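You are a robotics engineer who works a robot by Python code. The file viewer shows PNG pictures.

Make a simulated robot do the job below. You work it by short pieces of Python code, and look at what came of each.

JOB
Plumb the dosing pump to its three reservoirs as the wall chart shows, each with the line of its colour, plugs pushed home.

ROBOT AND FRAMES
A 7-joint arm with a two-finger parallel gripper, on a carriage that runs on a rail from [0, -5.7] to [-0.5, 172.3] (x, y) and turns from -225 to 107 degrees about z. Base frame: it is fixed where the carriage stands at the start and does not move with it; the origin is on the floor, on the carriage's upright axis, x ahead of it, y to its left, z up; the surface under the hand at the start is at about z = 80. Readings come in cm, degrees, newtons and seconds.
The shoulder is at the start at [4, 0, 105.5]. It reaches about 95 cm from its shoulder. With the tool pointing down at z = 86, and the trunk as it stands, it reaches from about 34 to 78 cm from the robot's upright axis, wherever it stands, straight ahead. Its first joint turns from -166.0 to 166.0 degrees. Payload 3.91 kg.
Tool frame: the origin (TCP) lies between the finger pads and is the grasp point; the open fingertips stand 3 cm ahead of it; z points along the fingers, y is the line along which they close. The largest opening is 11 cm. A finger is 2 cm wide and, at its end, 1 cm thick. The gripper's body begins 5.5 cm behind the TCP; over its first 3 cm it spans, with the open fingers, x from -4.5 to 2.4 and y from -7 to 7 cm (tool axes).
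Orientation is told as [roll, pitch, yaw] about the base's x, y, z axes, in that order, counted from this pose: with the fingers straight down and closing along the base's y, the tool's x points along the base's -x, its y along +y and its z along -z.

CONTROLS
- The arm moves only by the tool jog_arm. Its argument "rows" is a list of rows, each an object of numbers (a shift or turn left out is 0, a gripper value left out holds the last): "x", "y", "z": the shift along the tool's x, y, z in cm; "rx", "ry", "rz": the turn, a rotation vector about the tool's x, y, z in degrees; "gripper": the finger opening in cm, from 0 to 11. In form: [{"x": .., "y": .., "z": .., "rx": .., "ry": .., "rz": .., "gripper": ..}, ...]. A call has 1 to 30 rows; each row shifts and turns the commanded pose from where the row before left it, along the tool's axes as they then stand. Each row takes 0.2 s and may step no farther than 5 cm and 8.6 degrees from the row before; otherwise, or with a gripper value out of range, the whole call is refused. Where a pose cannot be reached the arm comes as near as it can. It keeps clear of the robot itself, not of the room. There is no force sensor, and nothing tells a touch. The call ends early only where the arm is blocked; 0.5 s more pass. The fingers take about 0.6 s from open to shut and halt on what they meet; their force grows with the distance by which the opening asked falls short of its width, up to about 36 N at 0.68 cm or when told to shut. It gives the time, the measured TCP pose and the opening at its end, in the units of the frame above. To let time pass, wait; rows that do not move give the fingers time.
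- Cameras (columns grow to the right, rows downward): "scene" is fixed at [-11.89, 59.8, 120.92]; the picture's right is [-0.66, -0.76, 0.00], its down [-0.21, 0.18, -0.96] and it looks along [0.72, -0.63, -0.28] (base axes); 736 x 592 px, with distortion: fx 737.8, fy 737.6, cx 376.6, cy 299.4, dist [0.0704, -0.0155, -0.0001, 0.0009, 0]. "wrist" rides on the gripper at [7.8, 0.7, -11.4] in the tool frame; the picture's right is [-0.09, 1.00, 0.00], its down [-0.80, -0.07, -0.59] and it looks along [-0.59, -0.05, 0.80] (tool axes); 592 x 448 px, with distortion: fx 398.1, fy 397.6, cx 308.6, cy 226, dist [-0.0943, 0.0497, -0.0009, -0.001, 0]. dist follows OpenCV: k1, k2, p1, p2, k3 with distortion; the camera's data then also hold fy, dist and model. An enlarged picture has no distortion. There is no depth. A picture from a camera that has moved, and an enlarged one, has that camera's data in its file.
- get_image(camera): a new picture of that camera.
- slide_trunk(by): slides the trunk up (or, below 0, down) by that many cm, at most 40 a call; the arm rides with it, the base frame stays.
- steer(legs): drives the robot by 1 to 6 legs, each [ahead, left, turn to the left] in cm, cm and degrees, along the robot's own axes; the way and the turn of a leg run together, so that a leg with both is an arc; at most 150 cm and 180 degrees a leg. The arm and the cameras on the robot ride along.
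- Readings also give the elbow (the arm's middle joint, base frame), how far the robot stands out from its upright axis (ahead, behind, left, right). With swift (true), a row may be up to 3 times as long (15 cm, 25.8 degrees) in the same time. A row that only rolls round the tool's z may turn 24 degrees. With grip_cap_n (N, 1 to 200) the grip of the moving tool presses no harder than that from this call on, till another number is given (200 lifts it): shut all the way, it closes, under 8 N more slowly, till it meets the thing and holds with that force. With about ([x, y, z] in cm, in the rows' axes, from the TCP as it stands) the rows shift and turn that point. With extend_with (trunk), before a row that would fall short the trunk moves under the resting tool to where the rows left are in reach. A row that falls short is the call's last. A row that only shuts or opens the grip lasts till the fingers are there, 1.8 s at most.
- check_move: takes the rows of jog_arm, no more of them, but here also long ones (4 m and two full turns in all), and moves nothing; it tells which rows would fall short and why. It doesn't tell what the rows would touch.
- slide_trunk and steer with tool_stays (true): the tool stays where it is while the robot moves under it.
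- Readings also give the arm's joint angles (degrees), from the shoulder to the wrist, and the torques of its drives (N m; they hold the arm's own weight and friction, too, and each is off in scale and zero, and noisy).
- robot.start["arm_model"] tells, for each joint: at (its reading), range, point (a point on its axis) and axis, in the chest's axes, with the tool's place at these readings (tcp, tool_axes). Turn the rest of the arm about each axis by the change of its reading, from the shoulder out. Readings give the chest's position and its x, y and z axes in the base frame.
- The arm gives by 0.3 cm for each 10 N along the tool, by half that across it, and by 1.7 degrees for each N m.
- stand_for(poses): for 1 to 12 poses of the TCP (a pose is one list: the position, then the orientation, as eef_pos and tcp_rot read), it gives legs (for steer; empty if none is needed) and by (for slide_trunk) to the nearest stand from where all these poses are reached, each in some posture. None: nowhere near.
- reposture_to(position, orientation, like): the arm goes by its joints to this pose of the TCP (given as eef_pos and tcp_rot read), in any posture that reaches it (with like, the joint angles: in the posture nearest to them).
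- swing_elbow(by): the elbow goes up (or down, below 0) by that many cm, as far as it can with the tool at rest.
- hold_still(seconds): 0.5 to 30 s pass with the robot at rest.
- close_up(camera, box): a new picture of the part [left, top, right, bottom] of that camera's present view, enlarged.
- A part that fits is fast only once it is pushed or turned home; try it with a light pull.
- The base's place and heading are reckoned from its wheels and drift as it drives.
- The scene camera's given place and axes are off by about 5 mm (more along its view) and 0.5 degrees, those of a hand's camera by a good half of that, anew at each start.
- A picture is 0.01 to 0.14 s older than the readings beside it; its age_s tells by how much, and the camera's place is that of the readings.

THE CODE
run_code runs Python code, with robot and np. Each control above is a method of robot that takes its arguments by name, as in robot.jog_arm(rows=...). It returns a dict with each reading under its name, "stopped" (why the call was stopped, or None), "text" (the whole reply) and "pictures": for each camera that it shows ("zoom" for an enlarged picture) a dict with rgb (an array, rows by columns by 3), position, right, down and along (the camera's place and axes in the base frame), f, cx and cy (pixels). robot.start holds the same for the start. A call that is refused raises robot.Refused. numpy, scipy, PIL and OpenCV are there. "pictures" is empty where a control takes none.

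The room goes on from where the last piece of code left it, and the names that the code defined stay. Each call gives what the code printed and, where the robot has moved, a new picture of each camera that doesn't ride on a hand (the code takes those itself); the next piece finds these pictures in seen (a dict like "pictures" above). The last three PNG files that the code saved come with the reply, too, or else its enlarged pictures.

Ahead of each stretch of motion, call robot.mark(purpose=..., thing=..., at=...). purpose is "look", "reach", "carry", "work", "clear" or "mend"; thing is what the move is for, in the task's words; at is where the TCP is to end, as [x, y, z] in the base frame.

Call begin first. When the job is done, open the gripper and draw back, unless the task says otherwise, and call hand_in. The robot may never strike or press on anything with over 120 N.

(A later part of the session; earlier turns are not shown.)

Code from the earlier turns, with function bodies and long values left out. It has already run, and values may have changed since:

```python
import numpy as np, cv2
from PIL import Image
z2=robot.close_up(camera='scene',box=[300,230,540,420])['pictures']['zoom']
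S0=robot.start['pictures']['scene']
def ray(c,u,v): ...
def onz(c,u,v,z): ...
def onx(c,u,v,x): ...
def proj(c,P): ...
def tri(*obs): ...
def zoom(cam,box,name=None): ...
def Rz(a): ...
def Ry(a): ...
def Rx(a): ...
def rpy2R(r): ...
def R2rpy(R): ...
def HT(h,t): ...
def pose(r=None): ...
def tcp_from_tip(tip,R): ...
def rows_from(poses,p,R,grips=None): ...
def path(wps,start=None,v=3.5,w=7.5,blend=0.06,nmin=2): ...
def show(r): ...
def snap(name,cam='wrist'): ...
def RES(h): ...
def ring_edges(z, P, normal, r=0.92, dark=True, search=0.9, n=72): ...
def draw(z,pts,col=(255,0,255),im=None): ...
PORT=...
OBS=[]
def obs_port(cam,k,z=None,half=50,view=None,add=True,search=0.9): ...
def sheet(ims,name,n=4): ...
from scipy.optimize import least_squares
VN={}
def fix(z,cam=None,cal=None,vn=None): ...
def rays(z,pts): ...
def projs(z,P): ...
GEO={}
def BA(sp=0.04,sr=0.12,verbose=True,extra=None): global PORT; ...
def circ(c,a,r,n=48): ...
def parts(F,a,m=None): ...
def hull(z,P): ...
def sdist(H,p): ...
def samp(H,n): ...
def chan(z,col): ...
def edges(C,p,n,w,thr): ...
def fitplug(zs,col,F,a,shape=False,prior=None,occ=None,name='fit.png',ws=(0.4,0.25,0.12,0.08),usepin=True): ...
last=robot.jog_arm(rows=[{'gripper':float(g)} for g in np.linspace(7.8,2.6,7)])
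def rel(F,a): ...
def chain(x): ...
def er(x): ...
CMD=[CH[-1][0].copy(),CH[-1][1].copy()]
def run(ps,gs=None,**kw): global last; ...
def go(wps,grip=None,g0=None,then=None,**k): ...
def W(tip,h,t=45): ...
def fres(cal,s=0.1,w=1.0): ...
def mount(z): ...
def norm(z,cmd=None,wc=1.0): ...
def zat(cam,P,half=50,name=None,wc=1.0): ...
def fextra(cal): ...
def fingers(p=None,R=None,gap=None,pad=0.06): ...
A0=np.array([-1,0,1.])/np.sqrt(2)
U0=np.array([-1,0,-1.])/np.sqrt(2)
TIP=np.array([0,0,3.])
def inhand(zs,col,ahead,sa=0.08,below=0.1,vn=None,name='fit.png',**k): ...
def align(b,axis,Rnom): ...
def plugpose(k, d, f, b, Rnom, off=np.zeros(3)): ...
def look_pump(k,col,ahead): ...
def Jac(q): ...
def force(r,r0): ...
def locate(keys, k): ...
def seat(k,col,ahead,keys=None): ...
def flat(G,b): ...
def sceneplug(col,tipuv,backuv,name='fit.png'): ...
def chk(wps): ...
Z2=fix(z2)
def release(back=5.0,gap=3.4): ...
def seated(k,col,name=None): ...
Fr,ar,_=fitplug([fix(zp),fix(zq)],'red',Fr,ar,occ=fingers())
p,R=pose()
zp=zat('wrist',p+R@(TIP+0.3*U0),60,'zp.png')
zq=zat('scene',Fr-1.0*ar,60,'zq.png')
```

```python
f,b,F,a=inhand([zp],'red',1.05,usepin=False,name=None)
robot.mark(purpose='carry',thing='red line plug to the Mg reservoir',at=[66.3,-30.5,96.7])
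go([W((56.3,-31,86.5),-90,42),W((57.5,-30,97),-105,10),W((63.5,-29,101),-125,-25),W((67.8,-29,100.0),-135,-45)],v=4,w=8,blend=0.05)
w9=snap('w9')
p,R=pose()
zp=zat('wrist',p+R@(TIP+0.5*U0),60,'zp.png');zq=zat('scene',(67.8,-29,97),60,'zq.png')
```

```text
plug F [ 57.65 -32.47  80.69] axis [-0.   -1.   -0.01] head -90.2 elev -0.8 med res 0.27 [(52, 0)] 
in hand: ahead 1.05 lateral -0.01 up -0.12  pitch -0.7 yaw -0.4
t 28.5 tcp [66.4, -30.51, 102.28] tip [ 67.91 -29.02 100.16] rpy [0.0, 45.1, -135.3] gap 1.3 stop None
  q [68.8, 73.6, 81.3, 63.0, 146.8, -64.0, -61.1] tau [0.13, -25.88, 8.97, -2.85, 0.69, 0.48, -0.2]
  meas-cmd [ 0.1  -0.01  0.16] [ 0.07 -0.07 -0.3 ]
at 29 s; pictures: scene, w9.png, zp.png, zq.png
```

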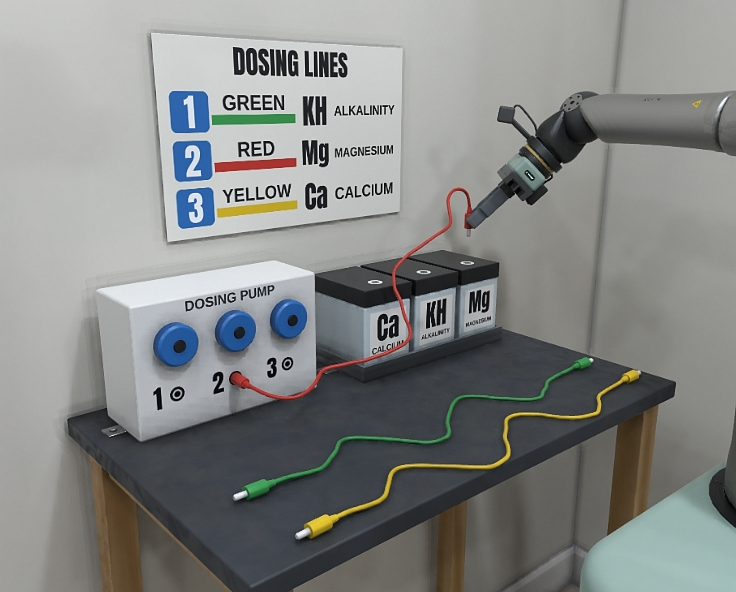

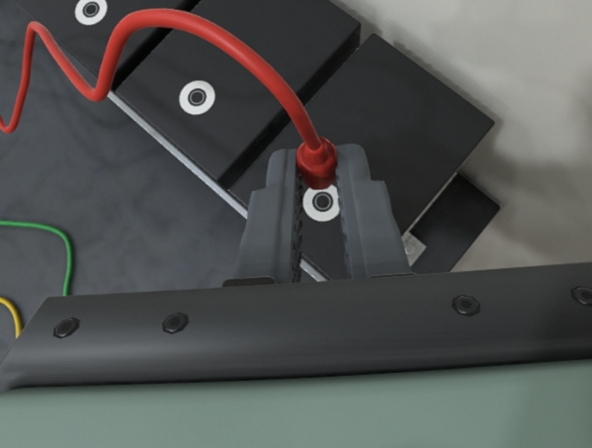

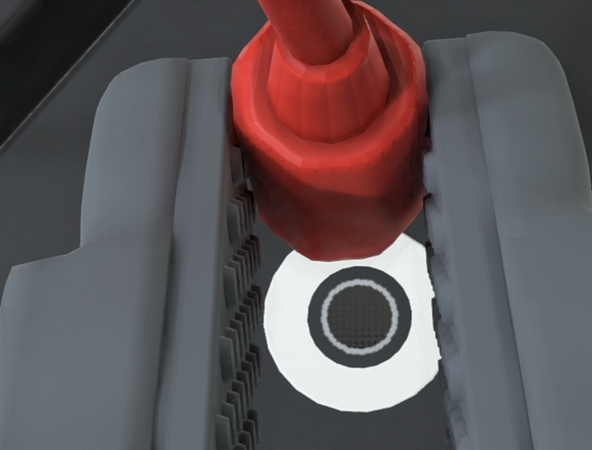

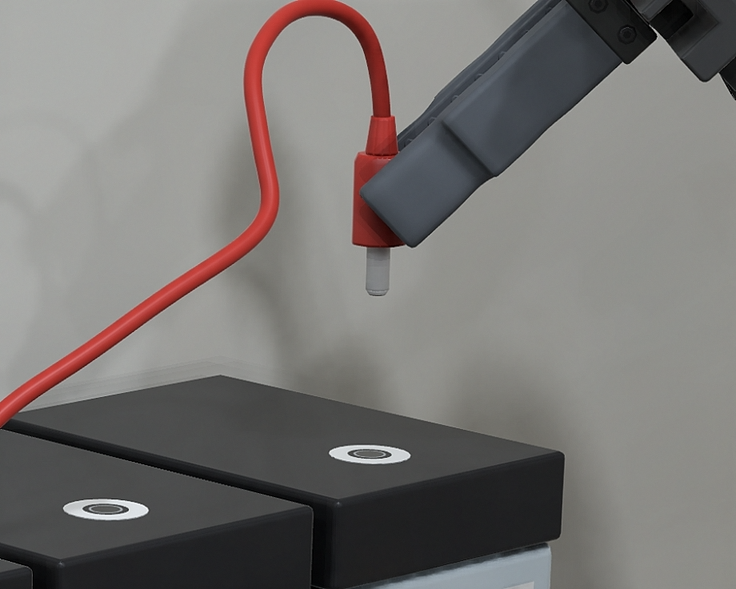

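```python
def obs_port(cam,k,z=None,half=50,view=None,add=True,search=0.4,occ=None):
    if z is None: z=zat(cam,PORT[k],half)
    z['cam']=cam;pump=k in '123';r=GEO['r'][0 if pump else 1];zz=fix(z)
    N=GEO['n'] if pump else np.array([0,0,1.])
    pts=ring_edges(zz,PORT[k],N,r=r,dark=pump,search=search)
    d=rays(zz,pts);X=zz['position']+d*(((PORT[k]-zz['position'])@N)/(d@N))[:,None]
    s=least_squares(lambda c:np.r_[(np.linalg.norm(X-c,axis=1)-r)/0.01,((c-PORT[k])@N)/0.001],PORT[k],loss='soft_l1')
    s=least_squares(lambda c:np.r_[(np.linalg.norm(X-c,axis=1)-r)/0.01,((c-PORT[k])@N)/0.001],s.x,loss='cauchy')
    pts=pts[abs(s.fun[:-1])<2.5]
    if add and len(pts)>20: OBS.append(dict(k=k,z=z,pts=pts,cam=cam,view=view or (cam if cam=='scene' else 't%.1f'%last['time'])))
    im=draw(z,pts); c=projs(zz,s.x)[0]; h=int(max(np.ptp(pts,axis=0))*0.9)
    return cv2.warpAffine(im,np.array([[120/h,0,120-c[0]*120/h],[0,120/h,120-c[1]*120/h]]),(240,240))
ims=[obs_port('wrist','KH'),obs_port('wrist','Ca'),obs_port('wrist','Mg',z=zp)]
sheet(ims,'rings.png',3)
BA(sp=0.045,sr=0.06,extra=fextra)
vn=VN['t%.1f'%last['time']]
_chan=chan
def chan(z,col):
    if col=='pinrel':
        I=z['rgb'].astype(np.float32);return cv2.GaussianBlur(I[...,2]-I[...,0],(0,0),1.5)
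    return _chan(z,col)
f,b,F,a=inhand([zp,zq],'red',1.05,sa=0.3,vn=vn,usepin=False)
print('pin tip-port',F+1.4*a-PORT['Mg'])
f1,b1,F1,a1=inhand([zp],'red',(f-TIP)@A0,vn=vn,usepin=False,name=None)
print('pin tip-port',F1+1.4*a1-PORT['Mg'],'scene px of tip',projs(fix(zq),F+1.4*a),projs(fix(zq),F1+1.4*a1))
```

```text
cost 18.128612237870882 wrist [-0.33  0.01  0.48 -0.2  -0.14  0.09] [0.03 0.07 0.04 0.1  0.09 0.06] 
scene [ 0.08  0.06 -0.22  0.37 -0.08 -0.54] [0.3  0.29 0.19 0.15 0.16 0.14]
{'1': array([66.7 , 23.52, 85.04]), '2': array([66.72, 15.52, 85.04]), '3': array([66.74,  7.52, 85.04]), 'Ca': array([67.82, -9.  , 93.56]), 'KH': array([ 67.84, -18.99,  93.56]), 'Mg': array([ 67.87, -28.97,  93.56])} [0.04 0.04 0.06 0.04 0.03 0.06 0.05 0.04 0.06 0.05 0.04 0.05 0.05 0.05
 0.06 0.05 0.05 0.06] r [0.95 1.1 ] pump heading 0.1444057718535108
[]
{'t13.8': array([-0.04, -0.03,  0.02,  0.07, -0.  , -0.02]), 't15.0': array([ 0.01,  0.06, -0.03, -0.01,  0.  ,  0.02]), 't28.5': array([-0.02, -0.01,  0.01,  0.  ,  0.01,  0.  ]), 't4.3': array([ 0.01,  0.01, -0.  ,  0.  , -0.  , -0.01])}
plug F [ 67.86 -28.98  99.36] axis [ 0.01  0.01 -1.  ] head 49.4 elev -89.3 med res 0.46 [(48, 0), (59, 0)] 
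in hand: ahead 0.74 lateral -0.01 up -0.01  pitch -0.6 yaw -0.1
pin tip-port [-0.    0.01  4.4 ]
plug F [ 67.86 -28.97  99.36] axis [ 0.02  0.03 -1.  ] head 54.5 elev -88.1 med res 0.33 [(51, 0)] 
in hand: ahead 0.74 lateral -0.01 up -0.02  pitch -1.8 yaw -0.3
pin tip-port [0.02 0.04 4.4 ] scene px of tip [[375.74 293.76]] [[374.3  293.74]]
at 29 s; pictures: rings.png, fit.png
```

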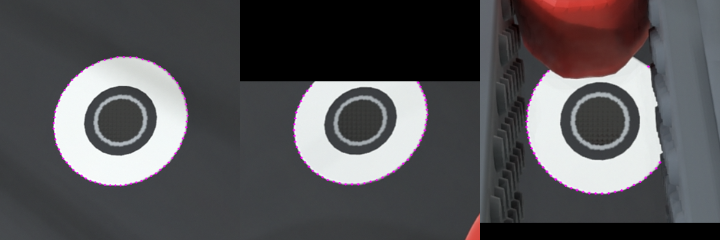

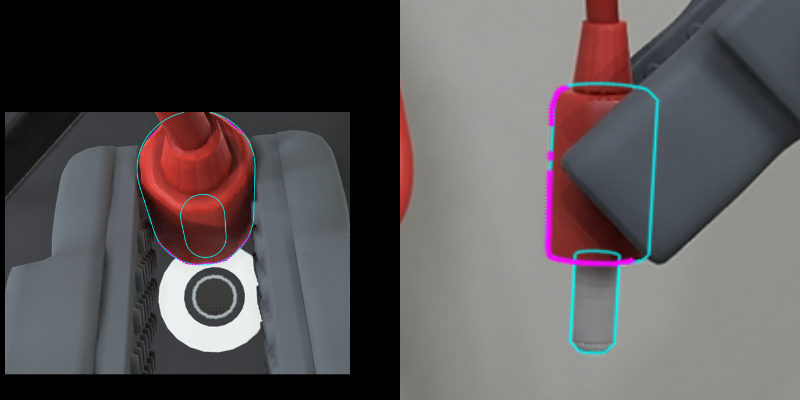

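```python
robot.mark(purpose='work',thing='push red plug home in the Mg port',at=[66.3,-30.5,96.3])
free=last
def insert(k,F,a,over=0.7,fast=1.5,turn=True):
    ax=-GEO['n'] if k in '123' else np.array([0,0,-1.])
    W_=align(a,ax,np.eye(3)) if turn else np.eye(3)
    R=W_@CMD[1];d=(PORT[k]-F)@ax
    home=PORT[k]+W_@(CMD[0]-F)
    ps=path([(home-2.0*ax,R)],start=tuple(CMD),v=fast) if d>2.3 else []
    s0=2.0 if d>2.3 else d
    for s in np.linspace(-s0,over,7)[1:]: ps.append((home+s*ax,R))
    return run(ps)
am=(a+a1)/2;am/=np.linalg.norm(am)
insert('Mg',(F+F1)/2,am)
zq=zat('scene',(67.8,-29,95),60,'zq.png')
f2,b2,F2,a2=seat('Mg','red',0.74,keys=['KH','Ca'])
```

```text
t 31.2 tcp [66.27, -30.52, 96.48] tip [ 67.77 -29.04  94.34] rpy [0.5, 44.6, -134.7] gap 1.3 stop None
  q [69.3, 79.1, 81.2, 65.4, 141.6, -60.4, -61.7] tau [-0.56, -17.56, 3.22, -1.14, -1.34, -0.74, -0.21]
  meas-cmd [-0.08 -0.07  0.81] [ 0.49 -0.73 -0.05]
plug F [ 67.9  -28.97  93.55] axis [ 0.02  0.02 -1.  ] head 39.2 elev -88.5 med res 0.27 [(41, 0)] 
in hand: ahead 0.74 lateral -0.00 up -0.03  pitch -1.9 yaw -0.2
vn [ 0.07  0.02  0.01 -0.    0.   -0.01] front - port [ 0.03  0.   -0.01] force [  0.45   0.48 -14.66]
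at 31 s; pictures: scene, zq.png, zr.png
```

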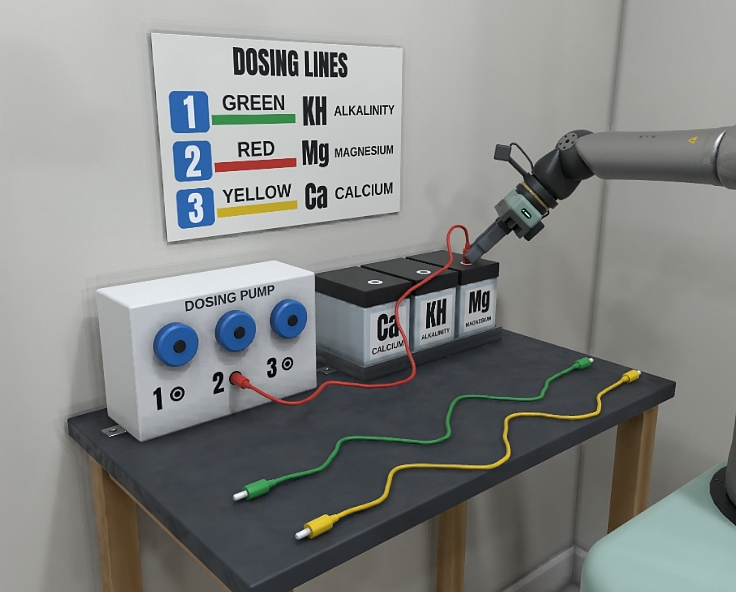

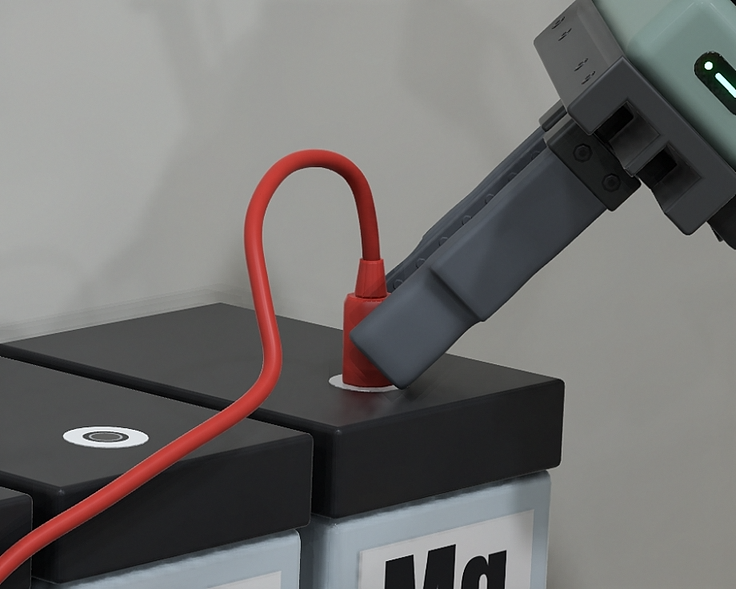

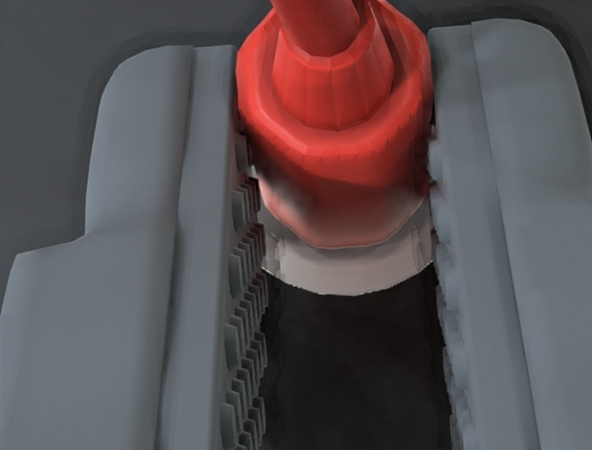

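```python
def seated(k,col,name=None,occ=None):
    ax=-GEO['n'] if k in '123' else np.array([0,0,-1.])
    z=zat('scene',PORT[k]-1.2*ax,60,'zs.png')
    def pr(G,b):
        e=G-PORT[k];return (e-(e@ax)*ax)/0.02*3
    F,a,m=fitplug([fix(z)],col,PORT[k],ax,prior=pr,name=name,ws=(0.3,0.2,0.1,0.08),usepin=False,occ=occ)
    print(k,col,'gap to face %.2f'%(-(F-PORT[k])@ax))
seated('Mg','red',occ=fingers())
robot.mark(purpose='work',thing='light pull on red plug in the Mg port',at=[66.3,-30.5,96.6])
go([(CMD[0]+[0,0,0.95],CMD[1])],v=0.4)
f2,b2,F2,a2=seat('Mg','red',0.74,keys=['KH','Ca'])
seated('Mg','red',occ=fingers(),name='fit.png')
```

```text
plug F [ 67.87 -28.98  93.55] axis [-0.03  0.01 -1.  ] head 154.7 elev -88.1 med res 0.15 [(70, 0)] 
Mg red gap to face -0.01
t 32.2 tcp [66.32, -30.5, 96.52] tip [ 67.79 -29.04  94.35] rpy [0.1, 43.7, -135.0] gap 1.3 stop None
  q [69.1, 78.6, 81.0, 65.3, 141.4, -61.0, -61.1] tau [0.06, -28.55, 11.13, -3.96, 1.15, 0.62, -0.12]
  meas-cmd [-0.03 -0.05 -0.1 ] [ 0.05  0.1  -0.07]
plug F [ 67.89 -28.98  93.58] axis [ 0.    0.01 -1.  ] head 68.9 elev -89.4 med res 0.34 [(42, 0)] 
in hand: ahead 0.74 lateral -0.01 up -0.02  pitch -1.8 yaw -0.3
vn [ 0.02  0.03  0.04  0.01 -0.   -0.  ] front - port [ 0.02 -0.    0.03] force [-1.07 -0.61  4.93]
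plug F [ 67.87 -28.97  93.55] axis [-0.04  0.01 -1.  ] head 171.5 elev -87.8 med res 0.16 [(70, 0)] 
Mg red gap to face -0.00
at 32 s; pictures: scene, zr.png, zs.png, fit.png
```

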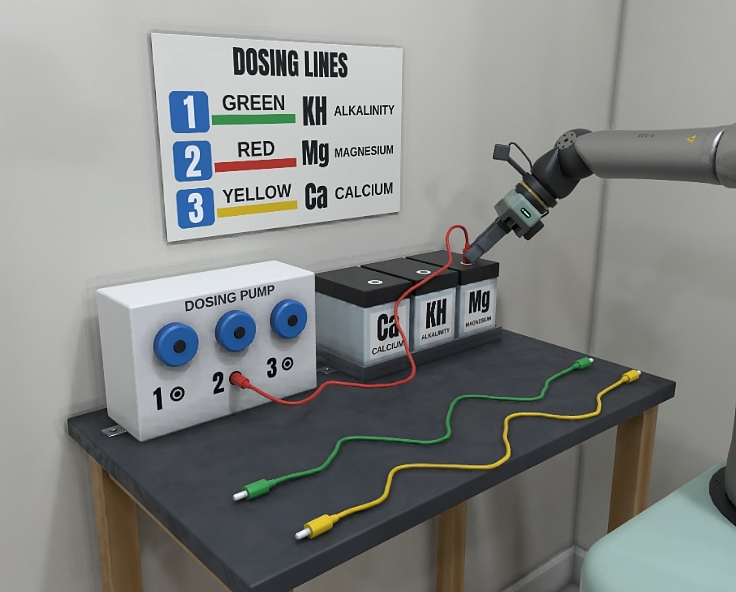

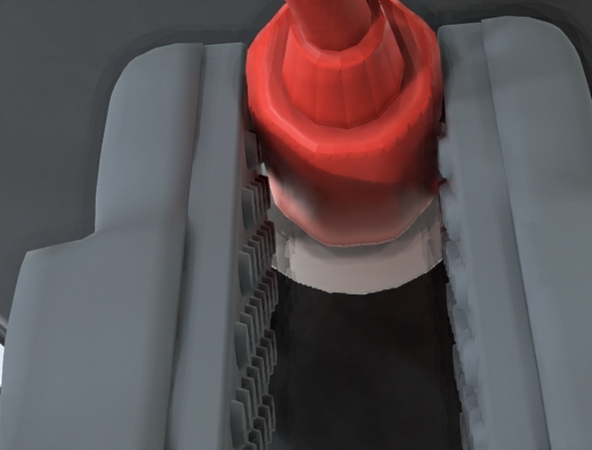

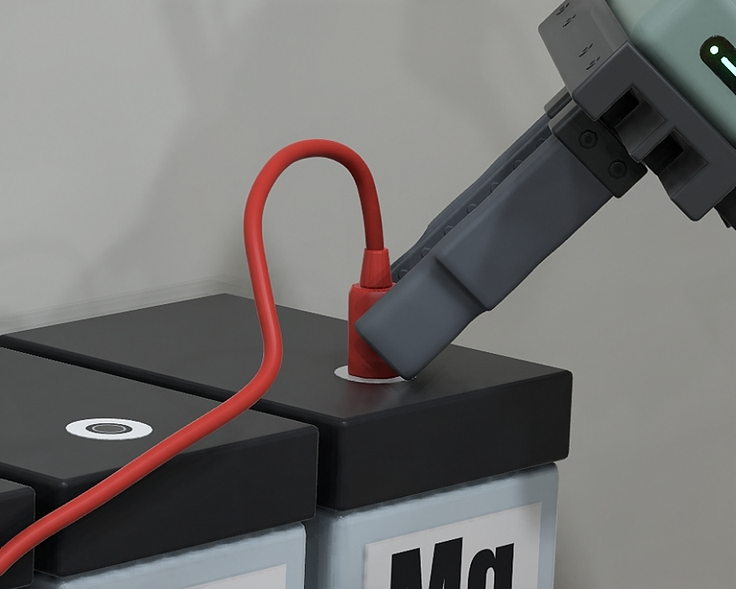

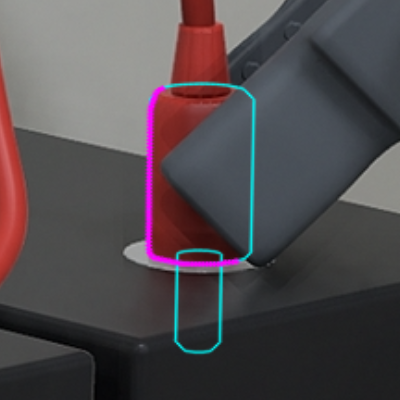

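```python
w10=snap('w10')
S=fix(S0,'scene')
Fg,ag=sceneplug('green',(593,360),(574,366),name=None)
Fgl,agl=sceneplug('green',(234,497),(268,484),name=None)
Fy,ay=sceneplug('yellow',(641,372),(622,379),name=None)
Fyl,ayl=sceneplug('yellow',(296,536),(332,520),name=None)
zc2=zoom('scene',[330,210,530,400],'zc2.png');zc2['cam']='scene'
print(last['text'])
```

```text
plug F [ 47.75 -34.71  80.72] axis [ 0.02 -1.   -0.01] head -88.8 elev -0.7 med res 0.49 [(105, 26)] 
plug F [47.89 25.48 80.75] axis [-0.01  1.    0.01] head 90.7 elev 0.7 med res 0.29 [(80, 44)] 
plug F [ 40.34 -35.68  80.71] axis [ 0.06 -1.   -0.02] head -86.8 elev -0.9 med res 0.68 [(115, 23)] 
plug F [38.3  24.49 80.74] axis [-0.05  1.    0.01] head 92.7 elev 0.3 med res 0.93 [(102, 42)] 
time: 32.2
eef_pos: [66.32, -30.5, 96.52]
tcp_rot: [0.1, 43.7, -135.0]
finger_gap: 1.3
joint angles: [69.1, 78.6, 81.0, 65.3, 141.4, -61.0, -61.1]
joint torques: [0.06, -28.55, 11.13, -3.96, 1.15, 0.62, -0.12]
elbow: [20.61, -33.78, 112.39]
joints allow a turn about the tool's z of: [240.0, -120.0]
trunk travel left (down, up): [-50.0, 9.0]
robot x, y, heading: [-0.27, 0.01, 0.0]
stands out: [69.6, 20.9, 193.4, 46.9]
chest position: [0.06, -0.01, 105.61]
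chest axes: [[1.0, 0.0, -0.0003], [0.0, 1.0, 0.0001], [0.0003, -0.0001, 1.0]]
at 32 s; pictures: w10.png, zs.png, zc2.png
```

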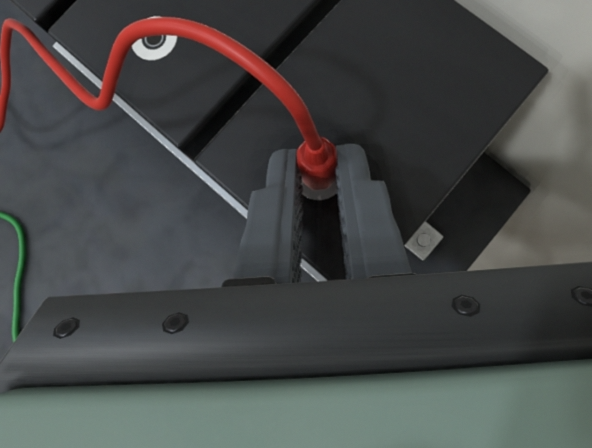

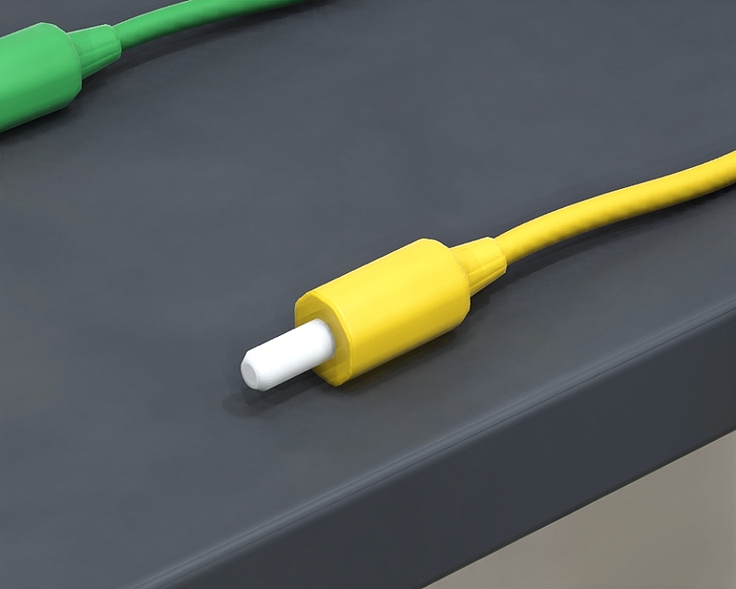

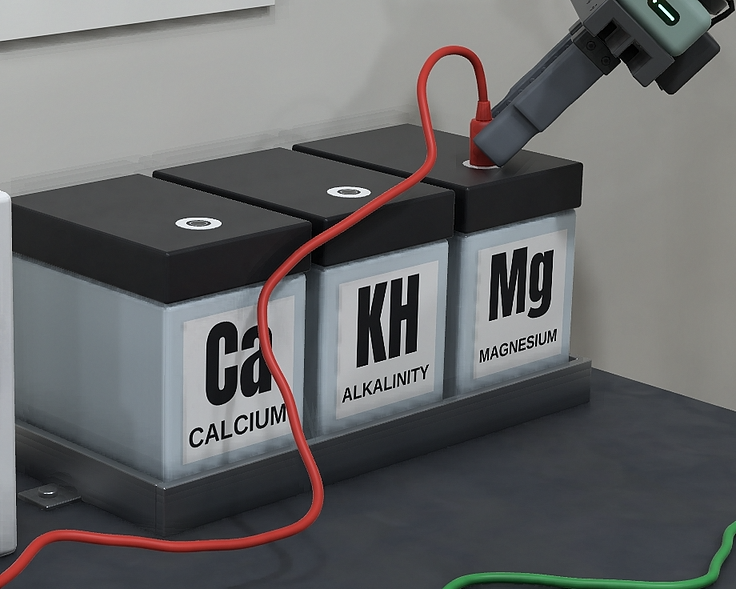

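```python
norm(w10,wc=0)
def curve3d(cA,pA,cB,pB,n=30):
    from scipy.interpolate import splprep,splev
    def dense(p,m): 
        t,_=splprep(np.array(p,float).T,s=0,k=2);return np.array(splev(np.linspace(0,1,m),t)).T
    A=dense(pA,120);B=dense(pB,120)
    RA=[ray(cA,*q) for q in A];RB=[ray(cB,*q) for q in B]
    o1,o2=RA[0][0],RB[0][0];DA=np.array([r[1] for r in RA]);DB=np.array([r[1] for r in RB])
    C=np.cross(DA[:,None],DB[None]);D=abs(C@(o2-o1))/np.linalg.norm(C,axis=2)
    M=np.full(D.shape,1e9);M[0,0]=D[0,0]
    for i in range(120):
        for j in range(120):
            if i or j: M[i,j]=D[i,j]+min(M[i-1,j]+.02 if i else 1e9,M[i,j-1]+.02 if j else 1e9,M[i-1,j-1] if i and j else 1e9)
    i=119;j=int(np.argmin(M[119]));out=[]
    while i or j:
        out.append(tri((cA,*A[i]),(cB,*B[j]))[0])
        c=[(M[i-1,j-1] if i and j else 1e9,-1,-1),(M[i-1,j] if i else 1e9,-1,0),(M[i,j-1] if j else 1e9,0,-1)];_,di,dj=min(c);i+=di;j+=dj
    return np.array(out[::-1])
RED=curve3d(fix(w10),[(313,142),(295,105),(262,70),(215,40),(170,25),(135,29),(116,60),(107,95),(97,104),(75,86),(45,52),(15,24),(6,35),(4,80),(2,120)],fix(zc2),[(483,101),(480,75),(468,55),(450,49),(430,60),(421,85),(426,125),(432,152),(420,174),(380,201),(330,234),(290,263),(266,290),(263,320),(272,360),(298,430)])
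print(RED[::6])
def boxdist(P,lo,hi): return np.linalg.norm(np.maximum(np.maximum(np.array(lo)-P,P-np.array(hi)),0),axis=1)
def clear(T,pts,gap=1.4):
    P=(pts-T[0])@T[1];g=gap/2
    bx=dict(f1=((-1,g,-5.5),(1,g+1.4,3)),f2=((-1,-g-1.4,-5.5),(1,-g,3)),rail=((-2,-5.9,-7.5),(2,5.9,-5.5)),green=((-2.4,-5.9,-10.5),(2.4,5.9,-7.5)),box=((-4.5,-2.5,-10),(-2,2.5,-6.5)),cam=((6,-1.2,-14),(10,2.6,-10.5)))
    return {k:round(float(boxdist(P,*v).min()-0.25),1) for k,v in bx.items()}
for h in (-120,-135,-150,-165,-180,-195,-210): print(h,clear(W((67.84,-19,94.6),h,-45),RED),clear(W((67.84,-19,94.6),h,-45),RED,3.0)['f1'],clear(W((67.84,-19,94.6),h,-45),RED,3.0)['f2'])
```

```text
[[ 67.95 -28.8   97.22]
 [ 67.99 -28.51  98.46]
 [ 68.01 -28.01  99.19]
 [ 67.97 -27.43  99.62]
 [ 67.93 -26.77  99.89]
 [ 67.85 -26.03 100.01]
 [ 67.61 -25.39 100.1 ]
 [ 67.39 -24.54  99.98]
 [ 67.05 -23.39  99.42]
 [ 66.44 -22.5   98.68]
 [ 65.62 -21.86  97.51]
 [ 64.83 -21.59  96.5 ]
 [ 63.9  -20.56  95.45]
 [ 63.82 -19.07  94.69]
 [ 63.89 -17.48  94.22]
 [ 63.95 -16.02  93.67]
 [ 64.03 -14.49  93.17]
 [ 64.13 -13.16  92.57]
 [ 64.22 -11.81  91.96]
 [ 64.03 -10.36  91.29]
 [ 63.51  -9.28  90.39]
 [ 62.4   -8.47  89.43]
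 [ 61.46  -8.14  88.41]
 [ 60.66  -7.88  87.44]
 [ 59.79  -7.64  86.5 ]
 [ 58.73  -7.63  85.79]]
-120 {'f1': -0.2, 'f2': -0.2, 'rail': -0.2, 'green': 1.5, 'box': 1.7, 'cam': 8.0} -0.2 0.1
-135 {'f1': -0.2, 'f2': 0.4, 'rail': 0.6, 'green': 2.6, 'box': 3.7, 'cam': 8.2} -0.2 0.6
-150 {'f1': -0.2, 'f2': 1.1, 'rail': 1.8, 'green': 3.8, 'box': 5.0, 'cam': 8.5} -0.2 1.0
-165 {'f1': -0.2, 'f2': 1.4, 'rail': 3.0, 'green': 5.0, 'box': 5.4, 'cam': 9.1} -0.2 1.4
-180 {'f1': 0.2, 'f2': 1.7, 'rail': 4.2, 'green': 6.1, 'box': 5.8, 'cam': 9.7} -0.2 1.8
-195 {'f1': 0.6, 'f2': 2.0, 'rail': 5.1, 'green': 7.0, 'box': 6.2, 'cam': 10.5} -0.1 2.2
-210 {'f1': 0.8, 'f2': 2.4, 'rail': 5.7, 'green': 7.6, 'box': 6.3, 'cam': 11.1} 0.2 2.8
at 32 s; pictures: none, as the robot has not moved
```

```python
hg=np.degrees(np.arctan2(ag[1],ag[0]));g=Fg-1.1*ag
pre=W(g-1.8*ag+[0,0,3.3],hg)
chk([(CMD[0]-5*CMD[1][:,2],CMD[1]),W((56,-32,96),-112,0),pre,W(g+[0,0,.1],hg),W((48,-31,88),-92,38),W((55,-24,99),-130,0),W((63,-19.5,102),-170,-35),W((67.84,-19,100),-185,-45),W((67.84,-19,94),-185,-45)])
robot.mark(purpose='clear',thing='red plug in the Mg port',at=[63.8,-33,100.1])
release(gap=3.2)
robot.mark(purpose='reach',thing='green line, plug at the reservoir end',at=[47.7,-31.5,83])
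go([W((56,-32,96),-112,0),pre],v=4.2,w=8.2)
seated('Mg','red')
zp=zat('wrist',Fg-1.0*ag,55,'zp.png');zq=zat('scene',Fg-1.0*ag,60,'zq.png')
Fw,aw,_=fitplug([fix(zp)],'green',Fg,ag,prior=flat,name=None)
Fg2,ag2,_=fitplug([fix(zp),fix(zq)],'green',Fg,ag,occ=fingers())
```

```text
every row is in reach
t 33.8 tcp [64.02, -32.77, 100.46] tip [ 65.48 -31.31  98.28] rpy [0.1, 43.5, -134.9] gap 3.23 stop None
  q [72.3, 76.1, 83.2, 64.9, 142.8, -65.4, -61.8] tau [-0.43, -25.44, 9.65, -3.35, 0.59, 0.31, -0.17]
  meas-cmd [0.13 0.11 0.23] [-0.09  0.25  0.03]
t 37.0 tcp [47.52, -29.64, 86.31] tip [ 47.56 -31.76  84.18] rpy [-0.1, -44.9, -88.7] gap 3.23 stop None
  q [57.0, 52.9, 47.5, 115.1, 78.2, -72.7, -37.8] tau [-0.97, -19.45, 5.59, -5.37, -0.42, -0.81, -0.15]
  meas-cmd [-0.12  0.05  0.13] [0.1  0.07 0.05]
plug F [ 67.88 -28.97  93.56] axis [-0.04 -0.01 -1.  ] head -166.5 elev -87.6 med res 1.06 [(119, 0)] 
Mg red gap to face 0.00
plug F [ 47.64 -34.79  80.58] axis [-0. -1. -0.] head -90.1 elev -0.3 med res 0.16 [(115, 9)] 
plug F [ 47.65 -34.55  80.78] axis [ 0.01 -1.    0.01] head -89.7 elev 0.6 med res 0.73 [(102, 0), (88, 28)]
at 37 s; pictures: scene, zp.png, zq.png, fit.png
```

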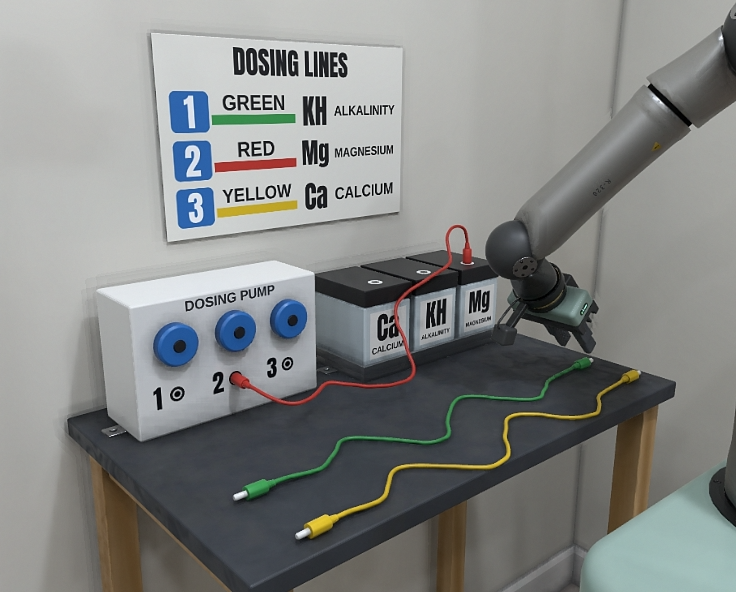

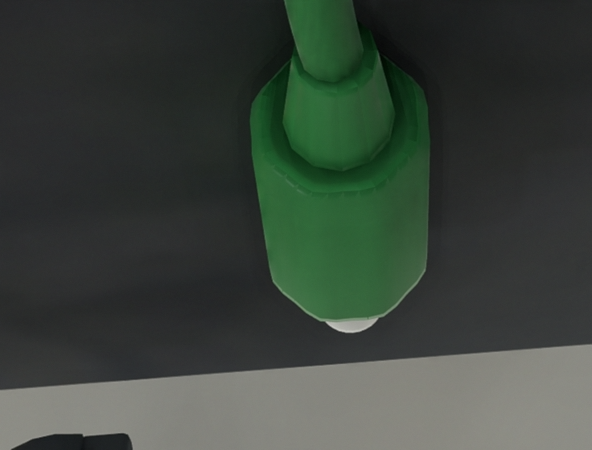

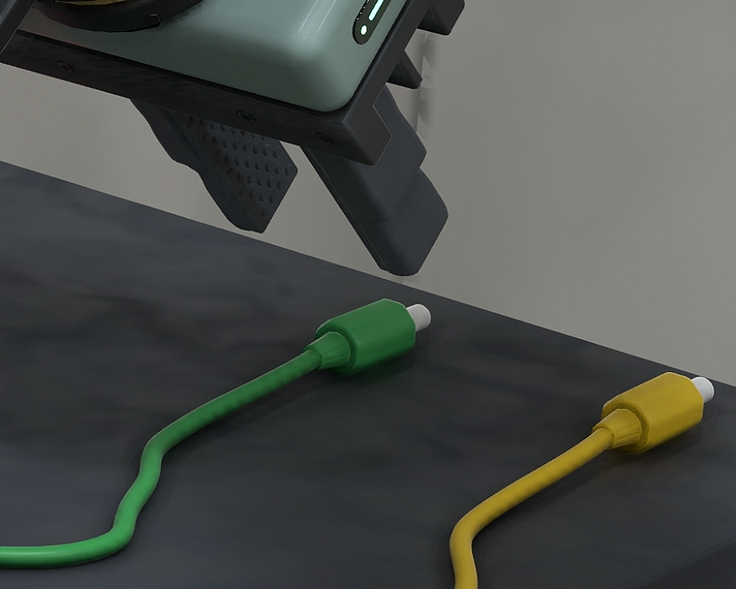

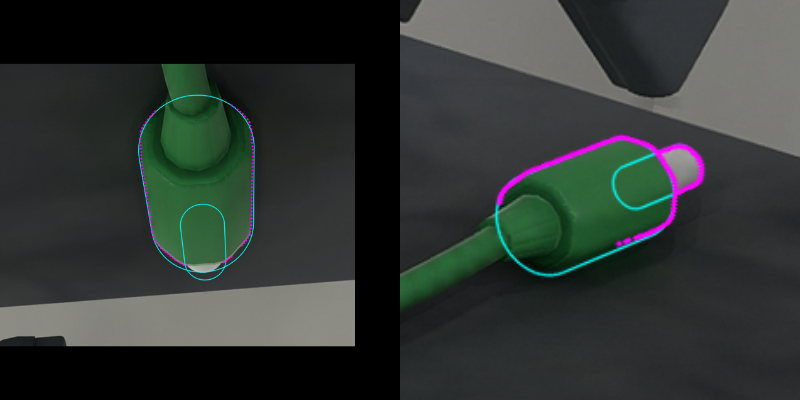

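```python
print(last['chest position'])
go([W((47.7,-33.46,80.72),-89.7)],v=1.5,then=[2.2,1.7,0])
p,R=pose()
zp=zat('wrist',p+R@(TIP+0.0*U0),60,'zp.png',wc=0);zq=zat('scene',Fg-1.0*ag,60,'zq.png')
f,b,F,a=inhand([zp],'green',1.08,usepin=False)
```

```text
[0.04, 0.0, 105.57]
t 39.1 tcp [47.74, -31.42, 82.85] tip [ 47.75 -33.54  80.73] rpy [0.1, -45.1, -89.8] gap 1.34 stop None
  q [56.5, 57.7, 44.7, 112.2, 74.4, -72.4, -36.1] tau [-0.12, -21.09, 5.63, -4.2, -0.64, -0.58, -0.09]
  meas-cmd [ 0.05 -0.08  0.01] [-0.1  -0.07 -0.03]
plug F [ 47.84 -34.65  80.73] axis [ 0.01 -1.   -0.03] head -89.5 elev -1.6 med res 0.41 [(52, 0)] 
in hand: ahead 1.08 lateral 0.00 up -0.05  pitch -1.8 yaw 0.2
at 39 s; pictures: scene, zp.png, zq.png, fit.png
```

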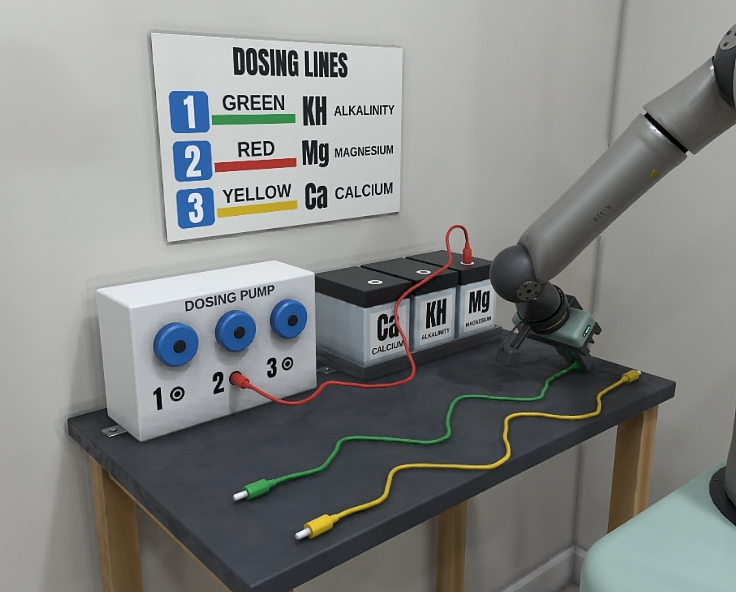

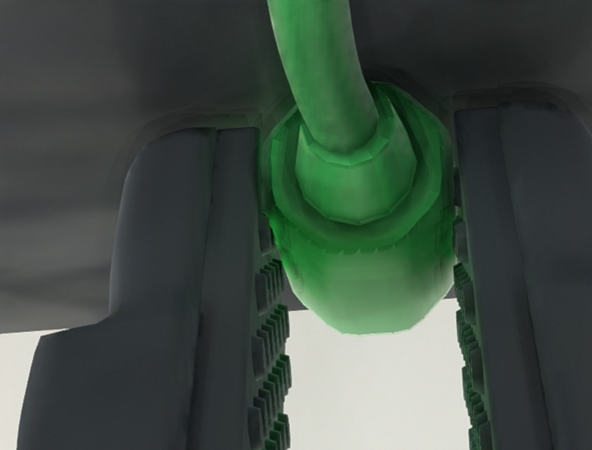

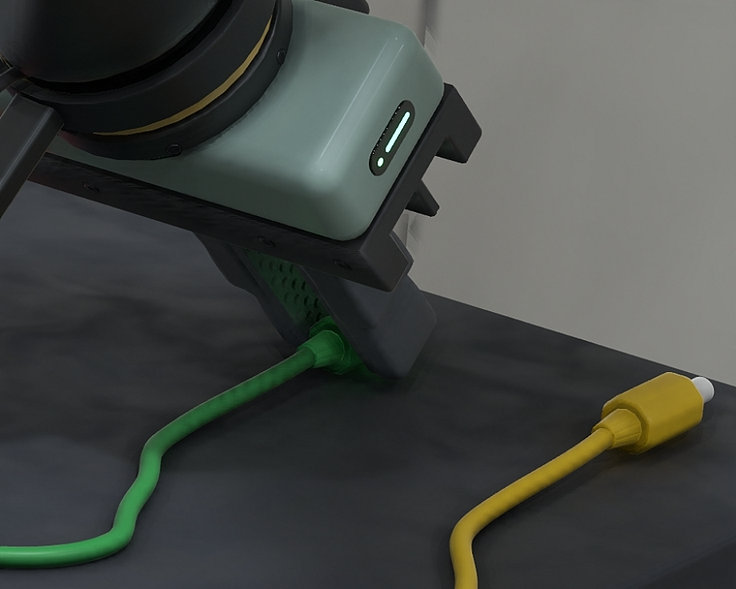

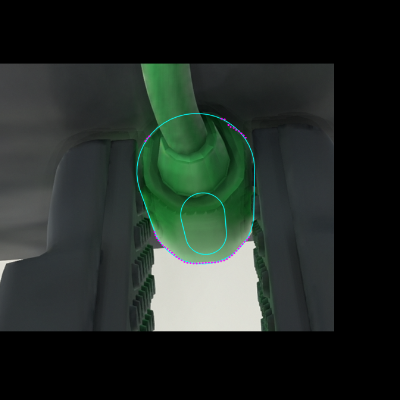

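```python
robot.mark(purpose='carry',thing='green line plug to the KH reservoir',at=[65.7,-18.8,96.8])
go([W((48.3,-31,88),-93,38),W((55,-24,99),-130,0),W((63,-19.5,101.5),-168,-35),W((67.84,-19,100),-183,-45)],v=4,w=8,blend=0.05)
w11=snap('w11')
p,R=pose()
zp=zat('wrist',p+R@(TIP+0.3*U0),60,'zp.png');zq=zat('scene',(67.8,-19,97),60,'zq.png')
print(last['elbow'])
```

```text
t 43.4 tcp [65.75, -18.93, 102.12] tip [ 67.87 -19.05 100.  ] rpy [0.3, 45.0, 177.2] gap 1.34 stop None
  q [55.1, 35.3, 45.7, 103.2, 122.7, -10.9, 31.0] tau [0.25, -18.93, 5.22, -7.98, 0.06, 0.59, -0.15]
  meas-cmd [ 0.03 -0.04 -0.  ] [-0.21  0.01 -0.01]
[19.95, -18.11, 134.79]
at 44 s; pictures: scene, w11.png, zp.png, zq.png
```

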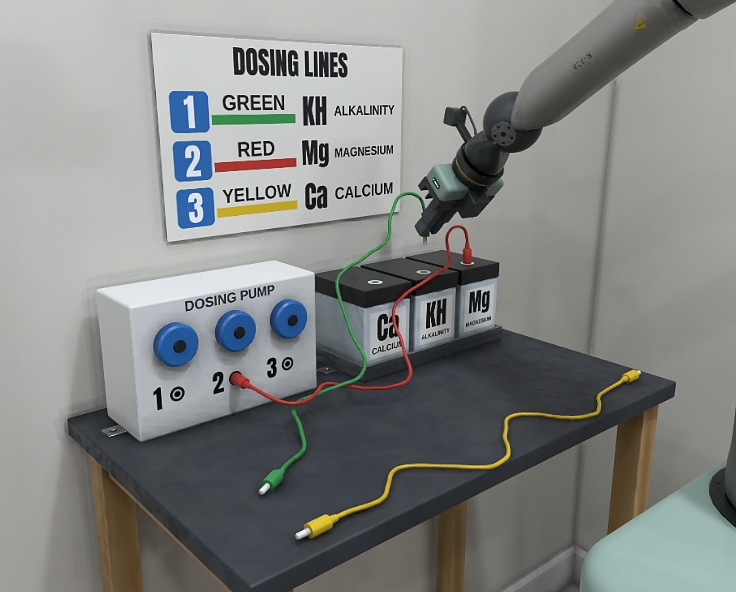

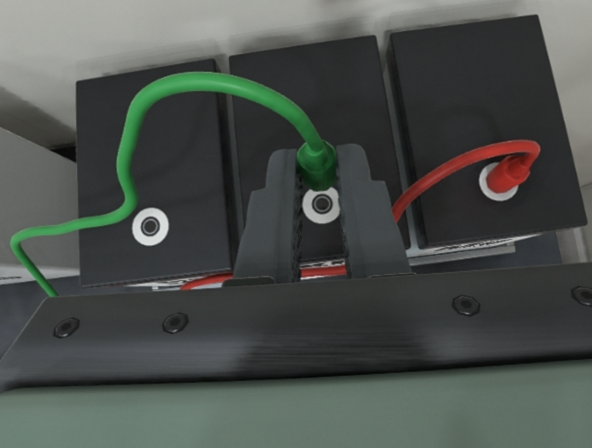

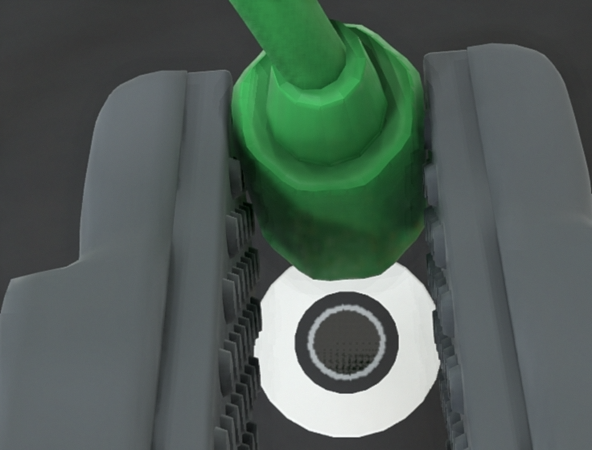

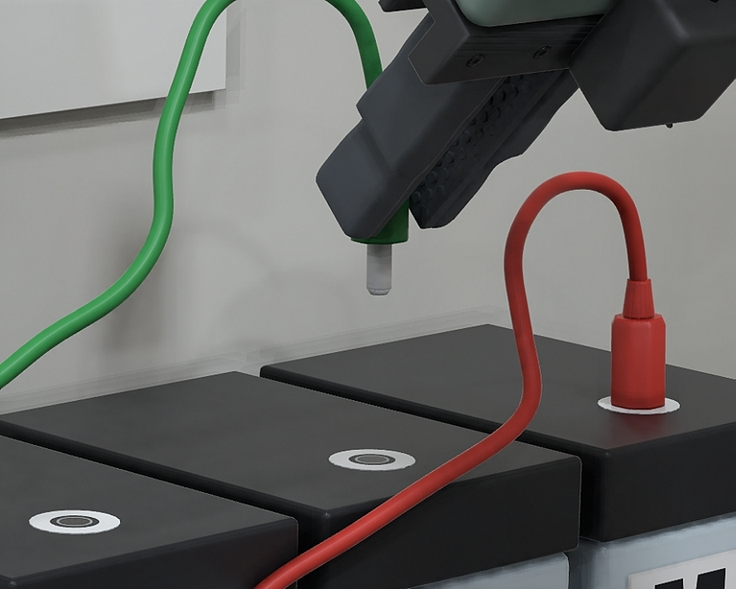

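```python
ims=[obs_port('wrist','Ca'),obs_port('wrist','KH',z=zp)]
BA(sp=0.045,sr=0.06,extra=fextra,verbose=False);print(PORT)
vn=VN['t%.1f'%last['time']]
f,b,F,a=inhand([zp,zq],'green',0.95,sa=0.4,vn=vn,usepin=False)
print('pin tip-port',F+1.4*a-PORT['KH'],projs(fix(zq),F+1.4*a))
f1,b1,F1,a1=inhand([zp],'green',(f-TIP)@A0,vn=vn,usepin=False,name=None)
print('pin tip-port',F1+1.4*a1-PORT['KH'],'scene px of tip',projs(fix(zq),F1+1.4*a1),vn)
```

```text
{'1': array([66.7 , 23.55, 84.98]), '2': array([66.73, 15.55, 84.98]), '3': array([66.75,  7.55, 84.99]), 'Ca': array([67.82, -8.96, 93.51]), 'KH': array([ 67.85, -18.94,  93.51]), 'Mg': array([ 67.88, -28.92,  93.51])}
plug F [ 67.96 -19.08  99.2 ] axis [ 0.04 -0.01 -1.  ] head -12.5 elev -87.9 med res 0.34 [(57, 0), (27, 0)] 
in hand: ahead 0.88 lateral 0.00 up -0.06  pitch -2.0 yaw 0.1
pin tip-port [ 0.16 -0.15  4.29] [[376.11 291.89]]
plug F [ 67.96 -19.08  99.2 ] axis [ 0.03 -0.01 -1.  ] head -17.0 elev -88.0 med res 0.35 [(56, 0)] 
in hand: ahead 0.88 lateral 0.01 up -0.05  pitch -1.9 yaw 0.2
pin tip-port [ 0.15 -0.16  4.29] scene px of tip [[376.65 291.87]] [ 0.02 -0.04  0.03 -0.   -0.01 -0.01]
at 44 s; pictures: fit.png
```

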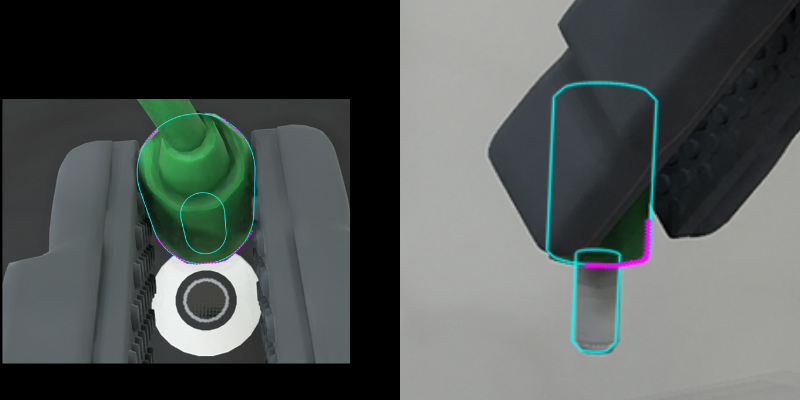

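```python
robot.mark(purpose='work',thing='push green plug home in the KH port',at=[65.6,-18.8,96.5])
free=last
am=np.array([0.012,-0.008,-1]);am/=np.linalg.norm(am)
insert('KH',F+[-0.01,0,0],am)
zq=zat('scene',(67.8,-19,95),60,'zq.png')
f2,b2,F2,a2=seat('KH','green',0.88,keys=[])
w12=snap('w12')
```

```text
t 45.9 tcp [65.7, -18.76, 96.6] tip [ 67.82 -18.86  94.48] rpy [-0.4, 45.1, 176.8] gap 1.34 stop None
  q [40.9, 35.5, 25.7, 105.3, 119.1, 1.4, 39.2] tau [-0.84, -12.72, 1.08, -1.54, -0.02, -1.02, -0.13]
  meas-cmd [0.04 0.02 0.84] [-0.18 -0.8   0.08]
plug F [ 67.95 -18.95  93.58] axis [ 0.04 -0.   -1.  ] head -0.3 elev -87.7 med res 0.33 [(39, 0)] 
in hand: ahead 0.88 lateral 0.01 up -0.06  pitch -2.2 yaw 0.2
vn [0. 0. 0. 0. 0. 0.] front - port [ 0.1  -0.01  0.07] force [ -4.19   0.71 -10.59]
at 46 s; pictures: scene, zq.png, zr.png, w12.png
```

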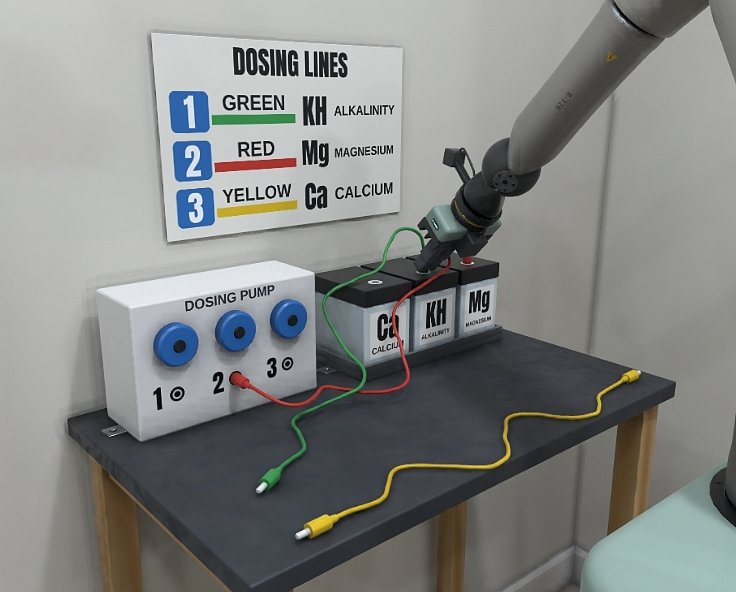

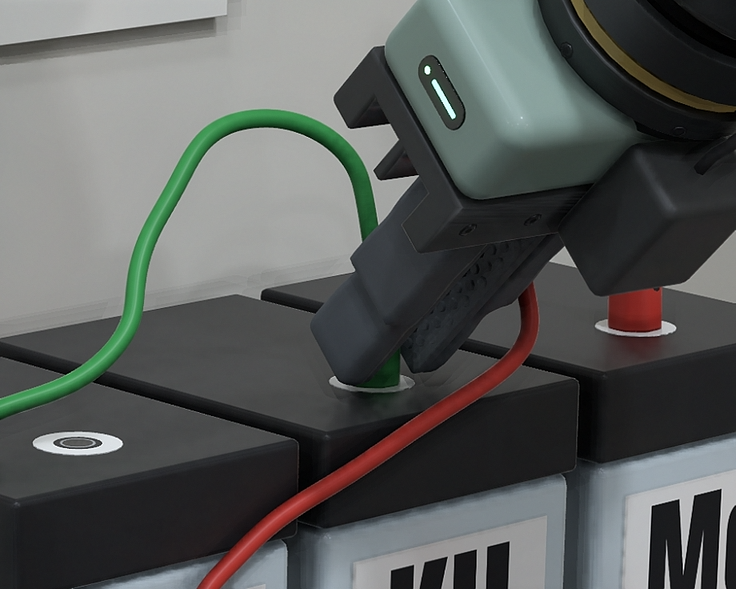

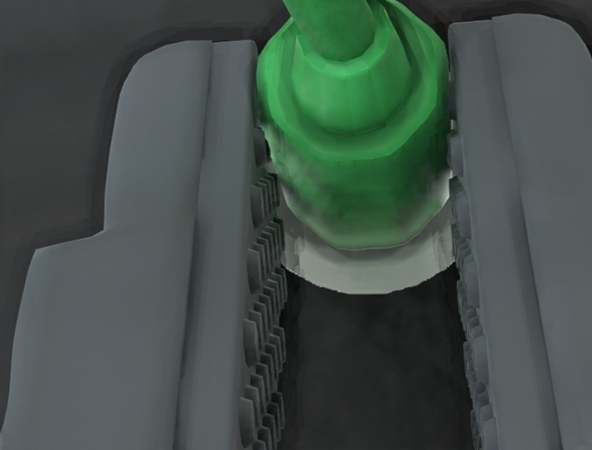

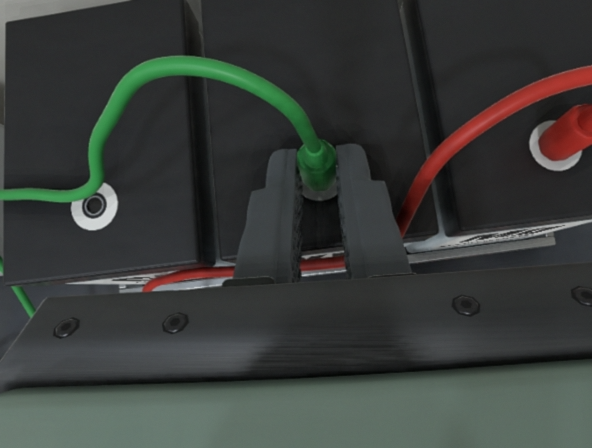

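```python
seated('KH','green',occ=fingers())
zq0=zat('scene',(67.8,-19,94.5),60)
robot.mark(purpose='work',thing='light pull on green plug in the KH port',at=[65.6,-18.8,96.7])
go([(CMD[0]+[0,0,0.98],CMD[1])],v=0.4)
f2,b2,F2,a2=seat('KH','green',0.88,keys=[])
seated('KH','green',occ=fingers())
zq1=zat('scene',(67.8,-19,94.5),60)
Image.fromarray(np.hstack([cv2.resize(z['rgb'][220:400,280:480],None,fx=3,fy=3,interpolation=cv2.INTER_CUBIC) for z in (zq0,zq1)])).save('cmp.png')
Fgl,agl=sceneplug('green',(257,493),(279,470))
```

```text
plug F [ 67.85 -18.94  93.49] axis [-0.11 -0.05 -0.99] head -154.9 elev -83.2 med res 0.44 [(11, 0)] 
KH green gap to face -0.03
t 46.9 tcp [65.83, -18.78, 96.58] tip [ 67.91 -18.89  94.43] rpy [-0.3, 44.1, 176.6] gap 1.34 stop None
  q [43.6, 36.2, 29.7, 104.8, 118.5, -1.7, 38.7] tau [-1.21, -22.57, 4.63, -8.92, 0.01, 1.62, -0.1]
  meas-cmd [ 0.17 -0.   -0.16] [-0.2   0.2  -0.19]
plug F [ 67.93 -18.94  93.59] axis [ 0.02 -0.   -1.  ] head -1.6 elev -88.9 med res 0.37 [(50, 0)] 
in hand: ahead 0.88 lateral 0.01 up -0.06  pitch -2.0 yaw 0.2
vn [0. 0. 0. 0. 0. 0.] front - port [ 0.07 -0.    0.08] force [-1.2  1.2  5.2]
plug F [ 67.85 -18.93  93.44] axis [-0.12 -0.08 -0.99] head -147.8 elev -81.6 med res 0.42 [(12, 0)] 
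KH green gap to face -0.07
plug F [48.01 23.18 80.76] axis [-0.51  0.86  0.02] head 120.8 elev 1.3 med res 0.82 [(102, 29)]
at 47 s; pictures: scene, cmp.png, zs.png, fit.png
```

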